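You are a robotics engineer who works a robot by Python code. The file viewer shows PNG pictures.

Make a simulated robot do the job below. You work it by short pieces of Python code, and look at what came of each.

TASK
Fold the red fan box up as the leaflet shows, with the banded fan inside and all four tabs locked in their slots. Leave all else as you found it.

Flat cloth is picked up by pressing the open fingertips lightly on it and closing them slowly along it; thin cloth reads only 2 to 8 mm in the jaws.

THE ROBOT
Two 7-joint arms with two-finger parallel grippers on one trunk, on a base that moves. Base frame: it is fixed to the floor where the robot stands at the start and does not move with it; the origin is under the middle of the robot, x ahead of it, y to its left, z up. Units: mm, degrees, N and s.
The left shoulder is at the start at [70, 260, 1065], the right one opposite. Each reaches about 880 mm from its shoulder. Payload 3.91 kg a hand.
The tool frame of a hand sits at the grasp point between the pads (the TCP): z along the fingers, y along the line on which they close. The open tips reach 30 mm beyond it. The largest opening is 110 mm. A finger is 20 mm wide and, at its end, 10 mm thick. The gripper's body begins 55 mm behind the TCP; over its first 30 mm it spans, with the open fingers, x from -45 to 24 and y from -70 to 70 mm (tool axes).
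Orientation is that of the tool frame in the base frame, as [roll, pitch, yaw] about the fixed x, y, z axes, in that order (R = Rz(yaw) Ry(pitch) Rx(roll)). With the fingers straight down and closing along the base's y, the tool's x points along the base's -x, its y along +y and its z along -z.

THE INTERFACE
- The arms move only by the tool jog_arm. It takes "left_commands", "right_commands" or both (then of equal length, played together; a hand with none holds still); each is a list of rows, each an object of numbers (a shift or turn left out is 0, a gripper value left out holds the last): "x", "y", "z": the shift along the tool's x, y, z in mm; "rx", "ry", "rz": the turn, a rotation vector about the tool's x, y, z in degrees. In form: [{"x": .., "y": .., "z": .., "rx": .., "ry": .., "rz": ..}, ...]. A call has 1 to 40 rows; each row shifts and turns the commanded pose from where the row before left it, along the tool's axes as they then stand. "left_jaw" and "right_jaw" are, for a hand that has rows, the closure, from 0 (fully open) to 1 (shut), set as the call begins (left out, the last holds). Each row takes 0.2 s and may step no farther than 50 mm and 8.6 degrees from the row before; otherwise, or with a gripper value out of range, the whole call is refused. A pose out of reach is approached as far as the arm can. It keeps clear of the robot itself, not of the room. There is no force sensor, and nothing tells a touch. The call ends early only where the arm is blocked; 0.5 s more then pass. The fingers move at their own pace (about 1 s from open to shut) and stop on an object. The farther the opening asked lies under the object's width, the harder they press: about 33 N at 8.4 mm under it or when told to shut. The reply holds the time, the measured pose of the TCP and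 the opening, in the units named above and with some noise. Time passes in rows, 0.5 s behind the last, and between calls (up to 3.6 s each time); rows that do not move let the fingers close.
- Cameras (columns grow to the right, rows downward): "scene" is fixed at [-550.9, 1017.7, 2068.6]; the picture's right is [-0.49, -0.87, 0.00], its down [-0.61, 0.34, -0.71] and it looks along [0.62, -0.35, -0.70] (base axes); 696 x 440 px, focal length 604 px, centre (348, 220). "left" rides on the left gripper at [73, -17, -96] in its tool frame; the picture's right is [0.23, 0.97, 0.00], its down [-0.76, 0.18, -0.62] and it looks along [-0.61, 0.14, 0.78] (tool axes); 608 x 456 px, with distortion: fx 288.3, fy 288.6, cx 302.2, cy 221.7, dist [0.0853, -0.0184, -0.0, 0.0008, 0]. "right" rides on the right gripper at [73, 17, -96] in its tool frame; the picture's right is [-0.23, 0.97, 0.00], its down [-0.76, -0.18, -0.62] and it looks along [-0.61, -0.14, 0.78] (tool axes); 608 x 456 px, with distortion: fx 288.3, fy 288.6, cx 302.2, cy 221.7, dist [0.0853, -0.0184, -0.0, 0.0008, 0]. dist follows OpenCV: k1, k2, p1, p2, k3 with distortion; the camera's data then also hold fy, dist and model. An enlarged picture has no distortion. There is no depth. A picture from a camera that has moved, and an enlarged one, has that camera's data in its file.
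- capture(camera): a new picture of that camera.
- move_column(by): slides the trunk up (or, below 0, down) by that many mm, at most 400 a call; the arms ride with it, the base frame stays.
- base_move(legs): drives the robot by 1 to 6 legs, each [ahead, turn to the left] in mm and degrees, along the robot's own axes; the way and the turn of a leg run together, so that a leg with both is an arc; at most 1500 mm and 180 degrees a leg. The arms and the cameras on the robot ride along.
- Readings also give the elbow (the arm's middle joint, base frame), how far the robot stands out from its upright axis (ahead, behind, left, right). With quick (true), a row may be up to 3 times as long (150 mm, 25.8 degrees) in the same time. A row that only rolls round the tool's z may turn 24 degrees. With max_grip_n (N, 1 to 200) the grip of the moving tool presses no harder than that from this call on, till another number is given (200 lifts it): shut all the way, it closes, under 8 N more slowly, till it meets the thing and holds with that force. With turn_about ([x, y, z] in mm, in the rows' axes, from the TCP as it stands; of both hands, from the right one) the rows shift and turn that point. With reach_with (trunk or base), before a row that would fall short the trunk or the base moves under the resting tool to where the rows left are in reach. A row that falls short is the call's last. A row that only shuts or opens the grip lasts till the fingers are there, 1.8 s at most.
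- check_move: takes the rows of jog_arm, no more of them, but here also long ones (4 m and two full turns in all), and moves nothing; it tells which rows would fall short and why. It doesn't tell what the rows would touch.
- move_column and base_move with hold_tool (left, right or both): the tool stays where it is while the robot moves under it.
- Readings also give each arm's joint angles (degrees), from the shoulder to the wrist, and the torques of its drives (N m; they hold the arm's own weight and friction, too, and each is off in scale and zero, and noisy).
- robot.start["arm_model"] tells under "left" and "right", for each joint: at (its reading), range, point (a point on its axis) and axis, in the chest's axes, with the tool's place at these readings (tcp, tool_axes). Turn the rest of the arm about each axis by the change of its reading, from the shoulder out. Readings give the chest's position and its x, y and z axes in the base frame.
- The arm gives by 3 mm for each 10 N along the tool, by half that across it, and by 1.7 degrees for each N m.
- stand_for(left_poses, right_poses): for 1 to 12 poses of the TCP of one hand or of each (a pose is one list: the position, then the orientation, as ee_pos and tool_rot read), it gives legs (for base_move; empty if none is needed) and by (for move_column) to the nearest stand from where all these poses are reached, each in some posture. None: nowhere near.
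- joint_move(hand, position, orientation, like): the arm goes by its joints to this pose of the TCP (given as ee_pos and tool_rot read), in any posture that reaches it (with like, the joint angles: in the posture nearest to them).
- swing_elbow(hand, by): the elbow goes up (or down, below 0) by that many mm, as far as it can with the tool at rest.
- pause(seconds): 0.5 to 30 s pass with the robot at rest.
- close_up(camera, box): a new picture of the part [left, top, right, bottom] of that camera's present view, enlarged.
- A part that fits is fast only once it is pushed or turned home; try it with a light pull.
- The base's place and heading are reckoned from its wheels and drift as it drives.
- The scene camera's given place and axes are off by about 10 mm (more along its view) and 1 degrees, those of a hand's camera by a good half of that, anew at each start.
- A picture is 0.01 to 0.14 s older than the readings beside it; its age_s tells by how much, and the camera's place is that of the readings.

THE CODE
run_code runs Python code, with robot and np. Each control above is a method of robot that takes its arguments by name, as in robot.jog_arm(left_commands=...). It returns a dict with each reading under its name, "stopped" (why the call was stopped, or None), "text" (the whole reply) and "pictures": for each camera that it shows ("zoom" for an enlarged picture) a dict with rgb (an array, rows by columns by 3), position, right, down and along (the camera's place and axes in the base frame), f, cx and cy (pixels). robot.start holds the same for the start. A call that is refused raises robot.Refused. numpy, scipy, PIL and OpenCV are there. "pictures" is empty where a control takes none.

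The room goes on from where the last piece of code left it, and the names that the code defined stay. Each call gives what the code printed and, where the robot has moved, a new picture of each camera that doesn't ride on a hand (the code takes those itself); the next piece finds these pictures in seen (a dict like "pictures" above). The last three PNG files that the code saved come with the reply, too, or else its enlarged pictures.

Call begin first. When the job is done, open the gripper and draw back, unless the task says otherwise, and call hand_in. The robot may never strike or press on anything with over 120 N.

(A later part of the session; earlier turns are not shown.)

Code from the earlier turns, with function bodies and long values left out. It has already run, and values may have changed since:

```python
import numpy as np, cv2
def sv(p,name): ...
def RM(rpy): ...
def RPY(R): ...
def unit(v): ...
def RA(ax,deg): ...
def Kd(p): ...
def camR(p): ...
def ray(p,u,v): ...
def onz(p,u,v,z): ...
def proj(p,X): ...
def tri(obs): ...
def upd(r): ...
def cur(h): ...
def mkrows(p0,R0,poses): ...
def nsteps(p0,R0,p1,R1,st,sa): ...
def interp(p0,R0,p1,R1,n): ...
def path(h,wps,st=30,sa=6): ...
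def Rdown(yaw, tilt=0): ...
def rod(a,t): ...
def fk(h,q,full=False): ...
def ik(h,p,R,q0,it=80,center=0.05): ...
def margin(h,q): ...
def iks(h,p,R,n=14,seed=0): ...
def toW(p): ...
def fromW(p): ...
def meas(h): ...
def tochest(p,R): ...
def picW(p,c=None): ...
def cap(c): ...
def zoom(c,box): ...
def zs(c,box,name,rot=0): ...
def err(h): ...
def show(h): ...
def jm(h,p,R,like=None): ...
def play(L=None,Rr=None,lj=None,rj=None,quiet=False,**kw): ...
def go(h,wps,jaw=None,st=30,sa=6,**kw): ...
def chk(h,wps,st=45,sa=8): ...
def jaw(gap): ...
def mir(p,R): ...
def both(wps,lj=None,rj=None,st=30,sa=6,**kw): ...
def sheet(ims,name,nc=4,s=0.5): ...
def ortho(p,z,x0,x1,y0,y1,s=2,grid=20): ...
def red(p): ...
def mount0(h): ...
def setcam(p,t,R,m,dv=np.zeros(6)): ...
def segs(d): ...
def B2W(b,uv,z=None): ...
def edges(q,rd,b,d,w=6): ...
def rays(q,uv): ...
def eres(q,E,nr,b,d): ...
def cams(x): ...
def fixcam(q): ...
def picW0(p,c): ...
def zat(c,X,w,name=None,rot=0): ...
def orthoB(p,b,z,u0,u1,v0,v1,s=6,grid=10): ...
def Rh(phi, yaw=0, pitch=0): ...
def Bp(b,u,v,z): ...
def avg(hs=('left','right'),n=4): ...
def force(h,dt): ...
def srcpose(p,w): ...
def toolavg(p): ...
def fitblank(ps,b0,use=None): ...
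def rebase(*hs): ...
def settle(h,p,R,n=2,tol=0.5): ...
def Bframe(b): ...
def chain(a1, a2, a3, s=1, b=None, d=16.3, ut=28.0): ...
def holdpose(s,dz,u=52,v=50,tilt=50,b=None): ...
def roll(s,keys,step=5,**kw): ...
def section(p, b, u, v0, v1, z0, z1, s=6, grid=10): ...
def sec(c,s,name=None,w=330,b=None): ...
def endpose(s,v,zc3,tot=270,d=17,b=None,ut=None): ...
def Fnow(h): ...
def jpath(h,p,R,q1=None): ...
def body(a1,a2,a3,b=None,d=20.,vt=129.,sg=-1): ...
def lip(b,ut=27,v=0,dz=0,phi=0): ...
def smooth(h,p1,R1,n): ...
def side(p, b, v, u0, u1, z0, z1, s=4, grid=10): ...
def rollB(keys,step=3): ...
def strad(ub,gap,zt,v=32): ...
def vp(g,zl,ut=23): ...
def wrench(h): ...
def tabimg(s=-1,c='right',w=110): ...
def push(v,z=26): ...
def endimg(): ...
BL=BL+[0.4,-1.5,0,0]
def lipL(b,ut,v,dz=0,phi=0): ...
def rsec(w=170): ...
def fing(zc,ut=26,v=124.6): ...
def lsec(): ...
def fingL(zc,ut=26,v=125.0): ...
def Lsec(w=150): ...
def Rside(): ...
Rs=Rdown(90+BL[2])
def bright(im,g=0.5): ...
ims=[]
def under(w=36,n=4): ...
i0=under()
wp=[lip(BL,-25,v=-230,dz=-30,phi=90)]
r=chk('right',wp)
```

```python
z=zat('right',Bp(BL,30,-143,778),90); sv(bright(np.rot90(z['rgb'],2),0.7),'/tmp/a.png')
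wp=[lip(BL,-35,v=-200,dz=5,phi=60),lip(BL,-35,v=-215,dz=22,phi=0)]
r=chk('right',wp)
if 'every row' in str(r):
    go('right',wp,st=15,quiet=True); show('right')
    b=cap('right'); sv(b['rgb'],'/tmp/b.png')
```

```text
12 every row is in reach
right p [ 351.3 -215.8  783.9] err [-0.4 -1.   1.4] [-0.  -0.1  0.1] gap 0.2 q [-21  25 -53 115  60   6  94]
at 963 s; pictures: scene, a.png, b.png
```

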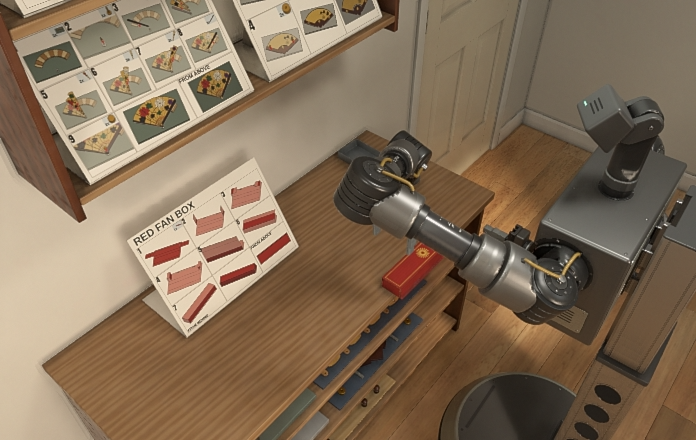

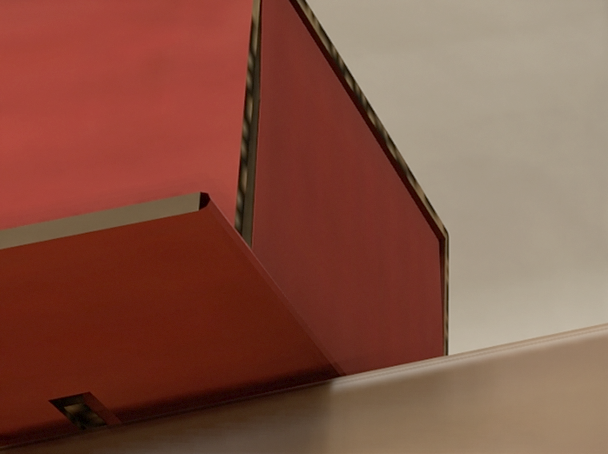

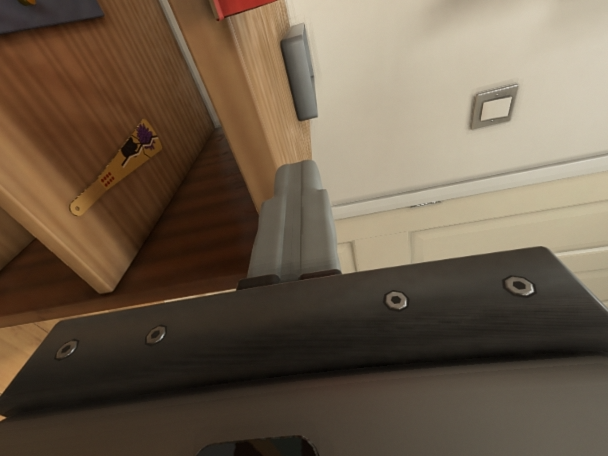

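```python
z=zat('right',Bp(BL,10,-143,778),110); s1=section(z,BL,8,-160,-120,-8,45,s=12,grid=5)
go('right',[lip(BL,-35,v=-195,dz=15,phi=0)],st=15,quiet=True)
z=zat('right',Bp(BL,10,-143,778),110); s2=section(z,BL,8,-160,-120,-8,45,s=12,grid=5)
sv(np.hstack([s1,s2]),'/tmp/a.png')
```

```text
at 964 s; pictures: scene, a.png
```

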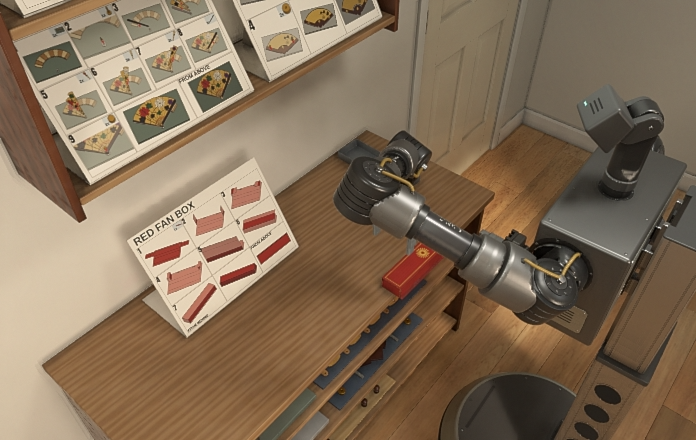

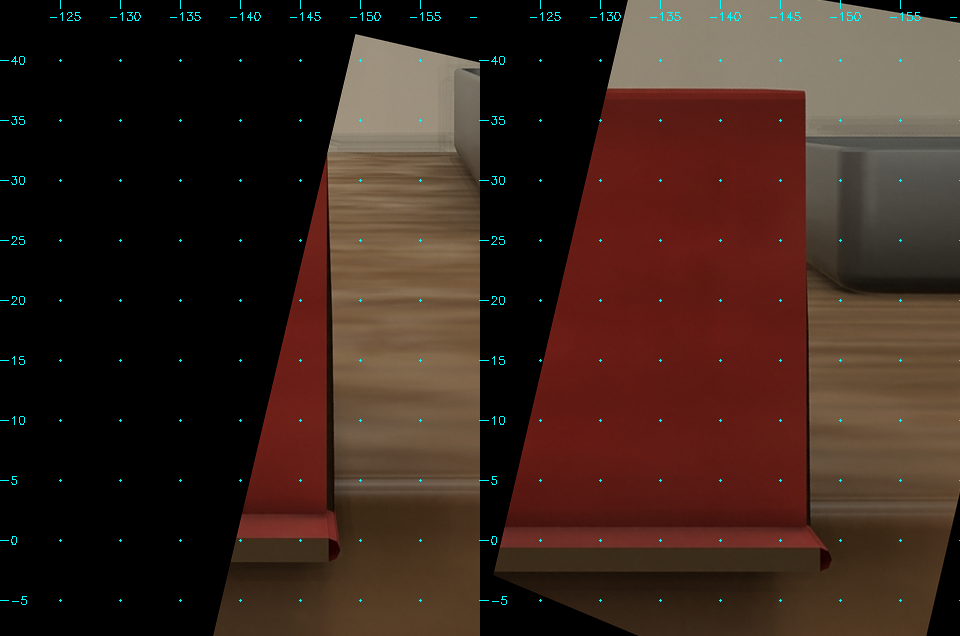

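```python
wp=[lip(BL,-45,v=-120,dz=17,phi=60),lip(BL,-40,v=0,dz=17,phi=90)]
r=chk('right',wp)
if 'every row' in str(r):
    go('right',wp,jaw=0,st=20,quiet=True); upd(robot.pause(seconds=1.5))
    go('right',[lip(BL,-5,v=0,dz=17,phi=90)],st=8,quiet=True)
    show('right')
    zs('scene',[370,215,480,305],'/tmp/b.png')
    a=cap('left');b=cap('right')
    sheet([a['rgb'],np.rot90(b['rgb'],2)],'/tmp/a.png',nc=2,s=1)
```

```text
12 every row is in reach
right p [387.4   0.1 777.5] err [-2.5  1.3  0. ] [ 0.1 -0.2 -0.2] gap 109.2 q [ -9  -4 -64  92  66   9  -6]
at 971 s; pictures: scene, b.png, a.png
```

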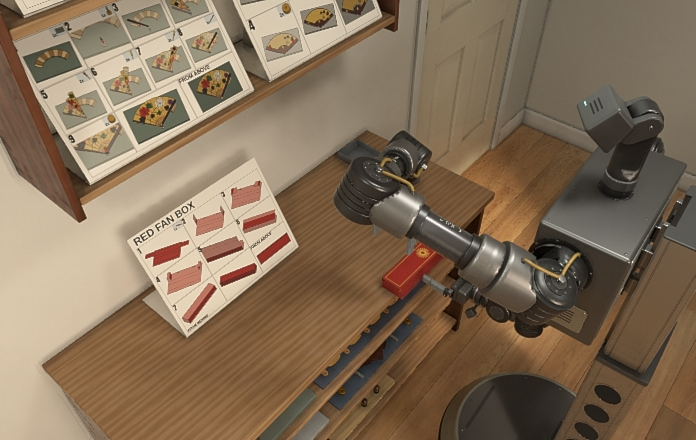

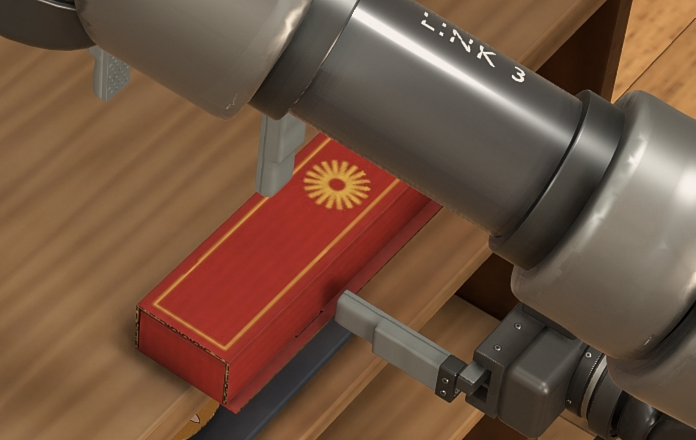

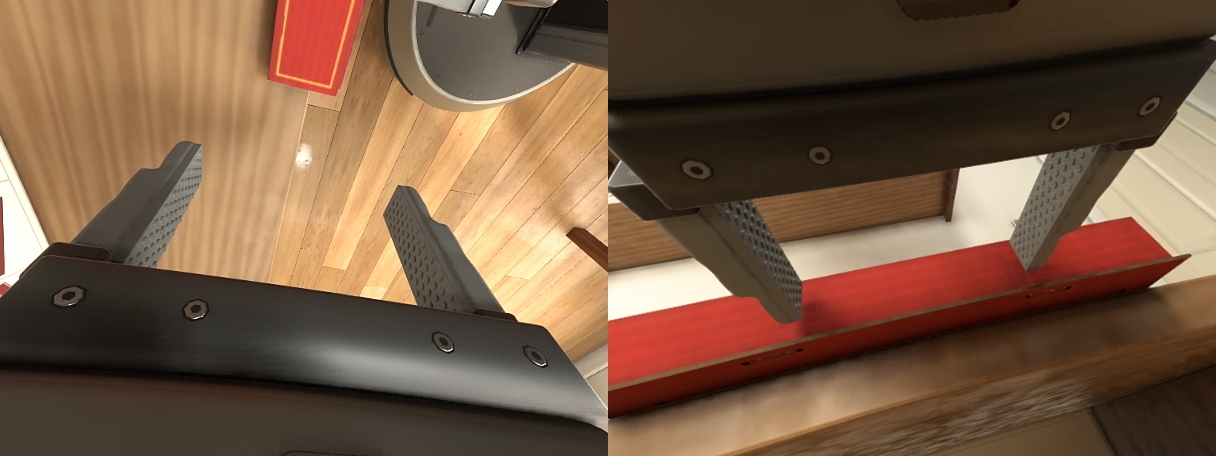

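```python
go('right',[lip(BL,20,v=0,dz=17,phi=90)],st=1.2,quiet=True); show('right')
i1=zoom('scene',[350,205,460,295])['rgb']
go('right',[lip(BL,79,v=0,dz=17,phi=90)],st=2.0,quiet=True); show('right')
go('right',[lip(BL,0,v=0,dz=19,phi=90)],st=10,quiet=True); show('right')
i2=zoom('scene',[350,205,460,295])['rgb']
sheet([i1,i2],'/tmp/b.png',nc=2,s=1)
```

```text
right p [413.5  -3.1 778.3] err [-1.4 -1.   0.8] [ 0.  -0.2 -0.1] gap 109.2 q [ -6  -5 -62  90  64   7  -5]
right p [473.8  -4.  779.1] err [-0.   0.4  1.6] [ 0.1 -0.2  0.1] gap 109.3 q [  0  -6 -57  85  60   3  -2]
right p [393.8  -3.  780.3] err [-1.1 -1.7  0.8] [ 0.  -0.1 -0. ] gap 109.2 q [ -9  -4 -63  92  65   8  -6]
at 984 s; pictures: scene, b.png
```

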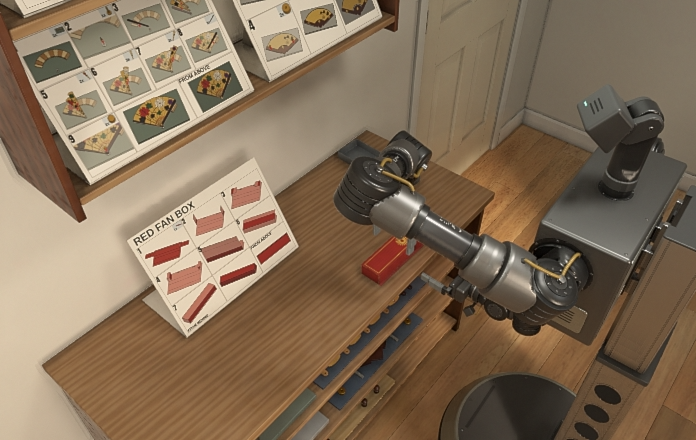

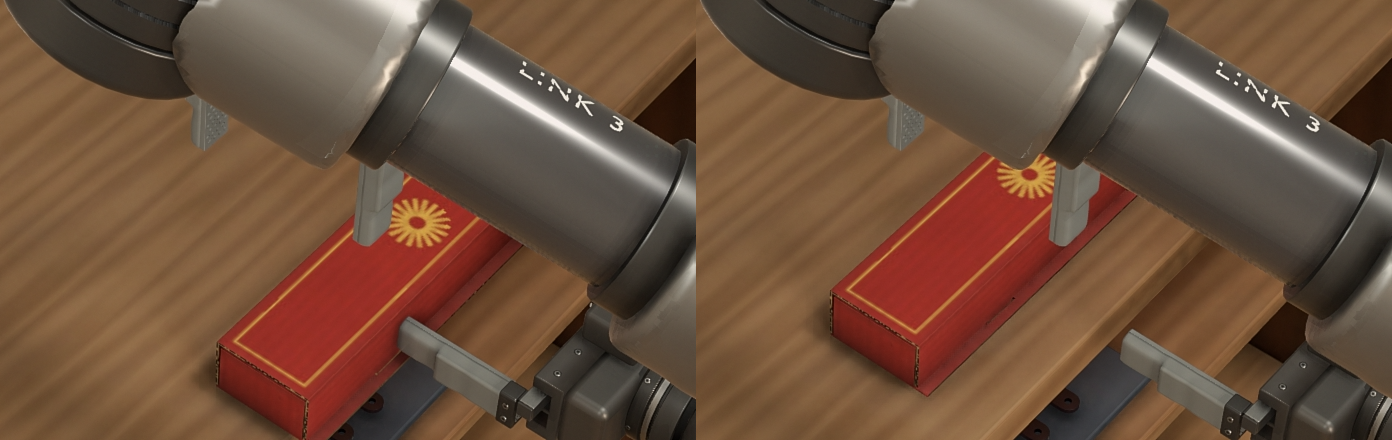

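```python
BL0=BL.copy()
wp=[lip(BL0,-10,v=0,dz=35,phi=45),lip(BL0,-10,v=10,dz=50,phi=0)]
r=chk('right',wp)
BL=BL0.copy(); BL[:2]=Bp(BL0,71.5,0,760)[:2]
if 'every row' in str(r):
    go('right',wp,jaw=jaw(60),st=15,quiet=True); show('right')
    sv(np.vstack([tabimg(1),tabimg(-1)]),'/tmp/c.png')
    go('right',[lip(BL0,-10,v=-195,dz=20,phi=0)],st=20,quiet=True)
    z=zat('right',Bp(BL,10,-143,778),100); s2=section(z,BL,8,-160,-120,-8,45,s=12,grid=5)
    sv(s2,'/tmp/a.png')
```

```text
12 every row is in reach
right p [385.9   9.1 810.3] err [ 0.6  0.1 -0.2] [-0.2  0.  -0. ] gap 61.6 q [-13  -7 -61  99  61   9  76]
at 991 s; pictures: scene, c.png, a.png
```

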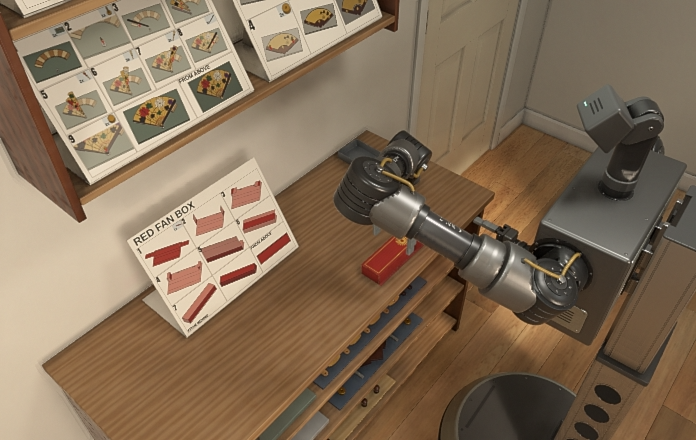

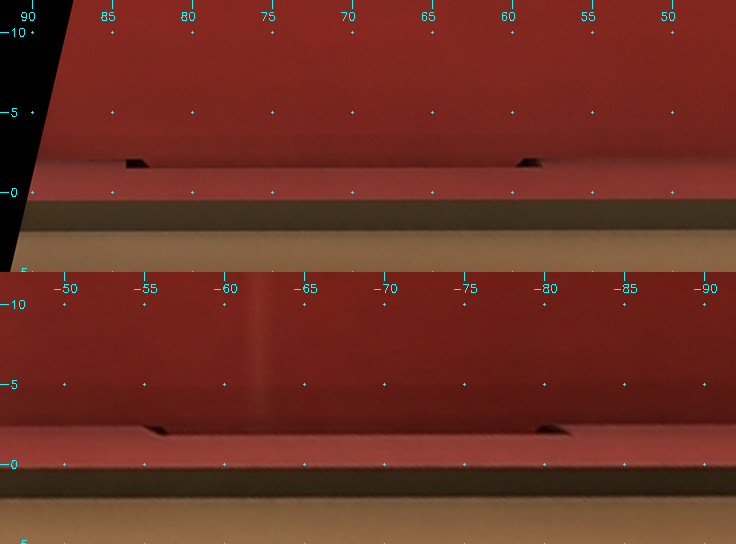

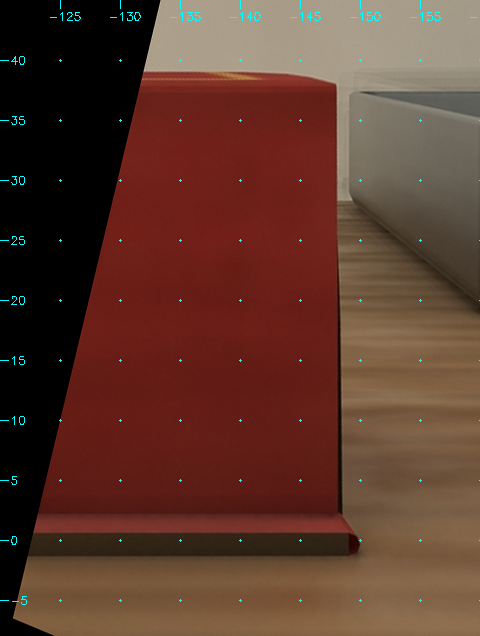

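```python
go('left',[(Bp(BL,38,125,900),Rs)],st=20,quiet=True); show('left')
z=zat('left',Bp(BL,38,147,785),130); sv(bright(z['rgb'],0.75),'/tmp/a.png')
zs('scene',[352,255,402,295],'/tmp/b.png')
sv(cap('left')['rgb'],'/tmp/c.png')
```

```text
left p [539.8 117.6 901.3] err [ 0.7 -0.6  1.3] [-0.  -0.  -0.1] gap 94.9 q [ 104   11 -119   92  -63   13 -102]
at 992 s; pictures: scene, a.png, b.png, c.png
```

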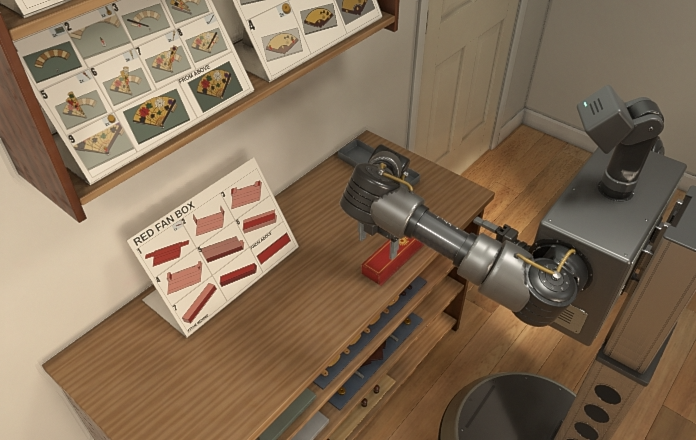

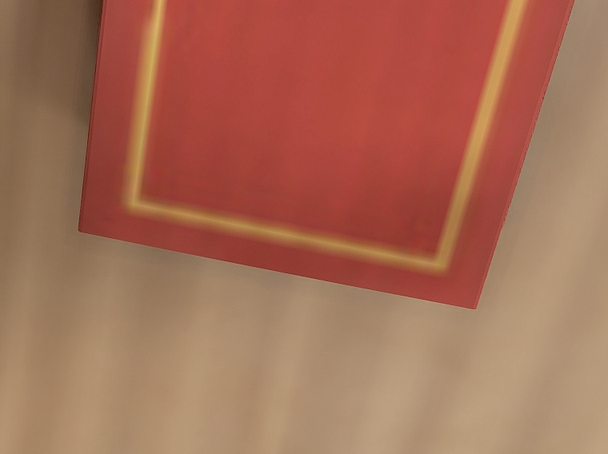

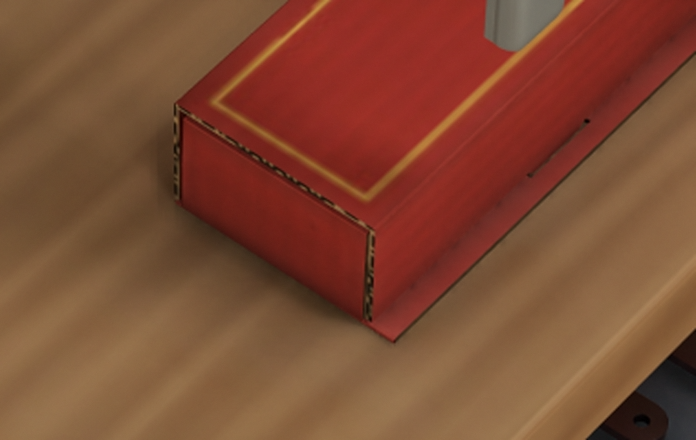

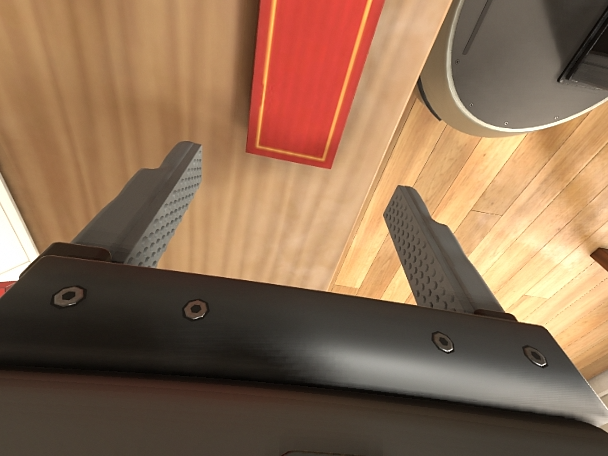

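```python
wl=[(Bp(BL,20,150,1000),Rs),(np.array([400,380,1000.]),Rs)]
r=chk('left',wl)
if 'every row' in str(r): go('left',wl,jaw=0,st=25,quiet=True)
wr=[lip(BL0,-45,v=-260,dz=110,phi=0)]
r=chk('right',wr)
if 'every row' in str(r): go('right',wr,jaw=0,st=25,quiet=True)
upd(robot.pause(seconds=30)); show('left');show('right')
s0=robot.start['pictures']['scene']['rgb']; s1=cap('scene')['rgb']
sheet([s0,s1],'/tmp/a.png',nc=2,s=1)
zs('scene',[345,195,475,295],'/tmp/b.png')
zs('scene',[120,150,310,345],'/tmp/c.png')
```

```text
9 every row is in reach
3 every row is in reach
left p [ 402.8  379.8 1001.2] err [ 2.8 -0.2  1.2] [ 0.   0.  -0.1] gap 110.1 q [ 126   56 -122  128  -78   15 -115]
right p [ 340.7 -257.3  872.5] err [0.7 2.2 2. ] [ 0.   0.3 -0.1] gap 109.7 q [-26  33 -50 136  60  -2  84]
at 1028 s; pictures: scene, a.png, b.png, c.png
```

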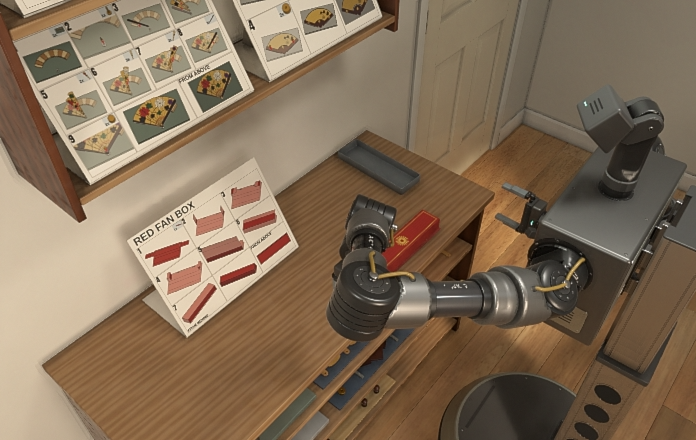

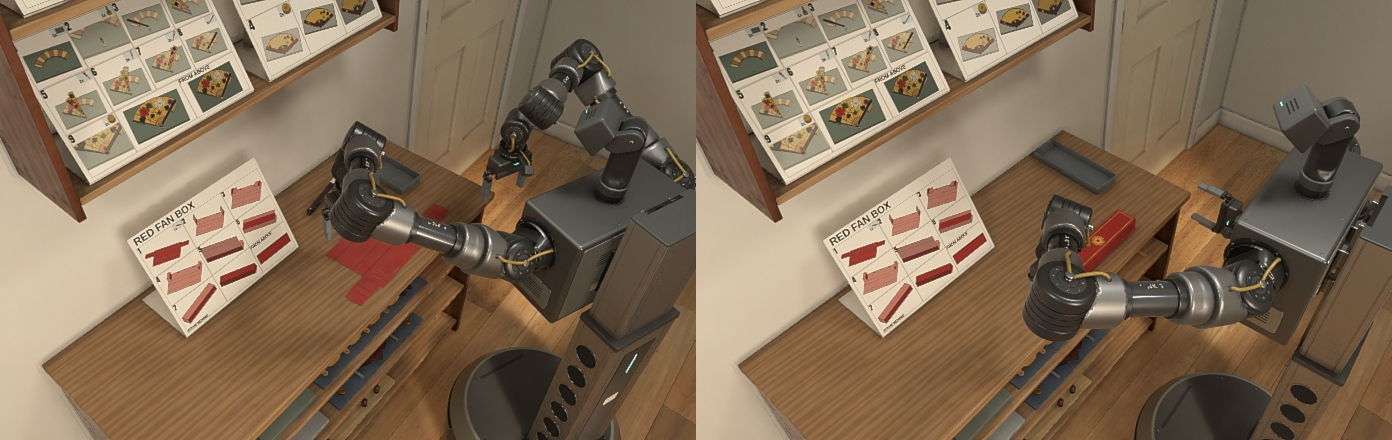

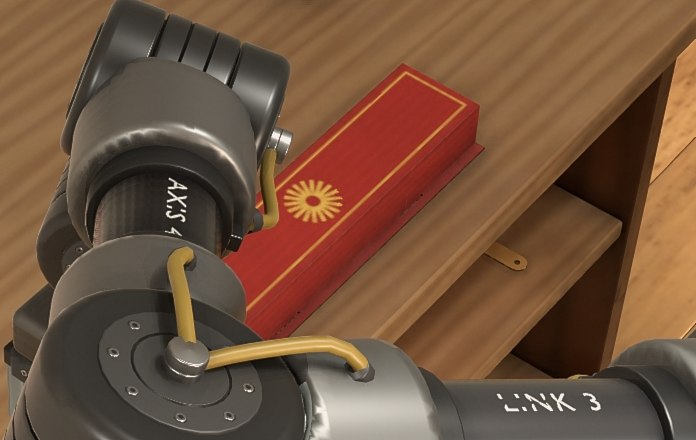

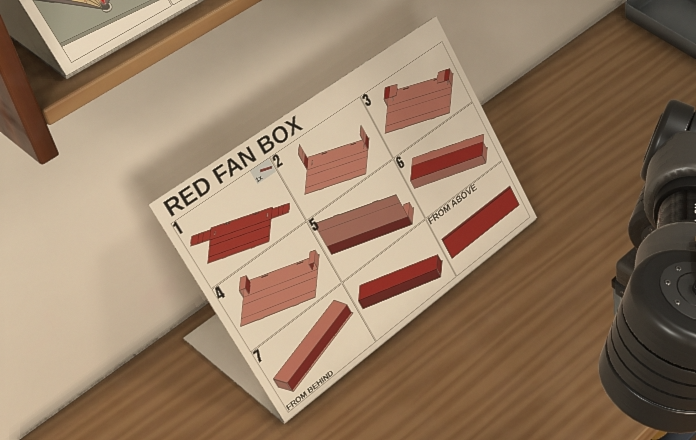

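```python
wl=[(np.array([380,560,980.]),Rs)]
r=chk('left',wl)
if 'every row' in str(r): go('left',wl,jaw=0,st=25,quiet=True)
show('left')
zs('scene',[345,200,470,290],'/tmp/b.png')
```

```text
5 every row is in reach
left p [382.4 561.2 980.5] err [2.4 1.2 0.5] [-0.   0.  -0.2] gap 110.1 q [ 142   74 -142  108  -84   11 -155]
at 1030 s; pictures: scene, b.png
```

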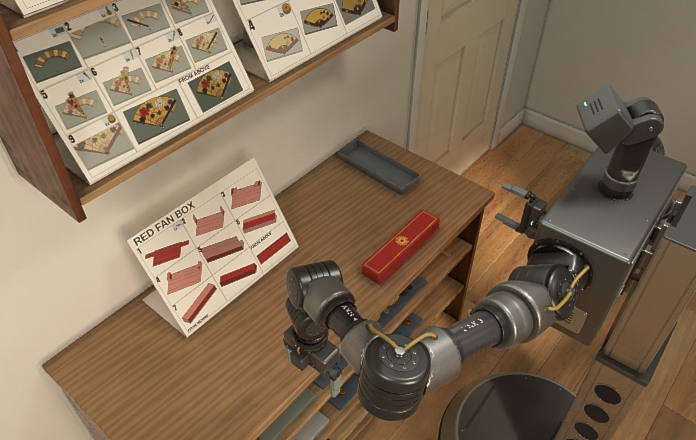

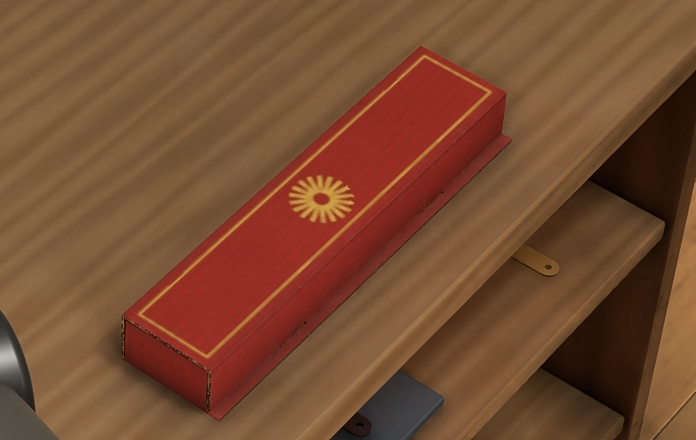

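Request:
hand_in()

```text
Handed in.
```

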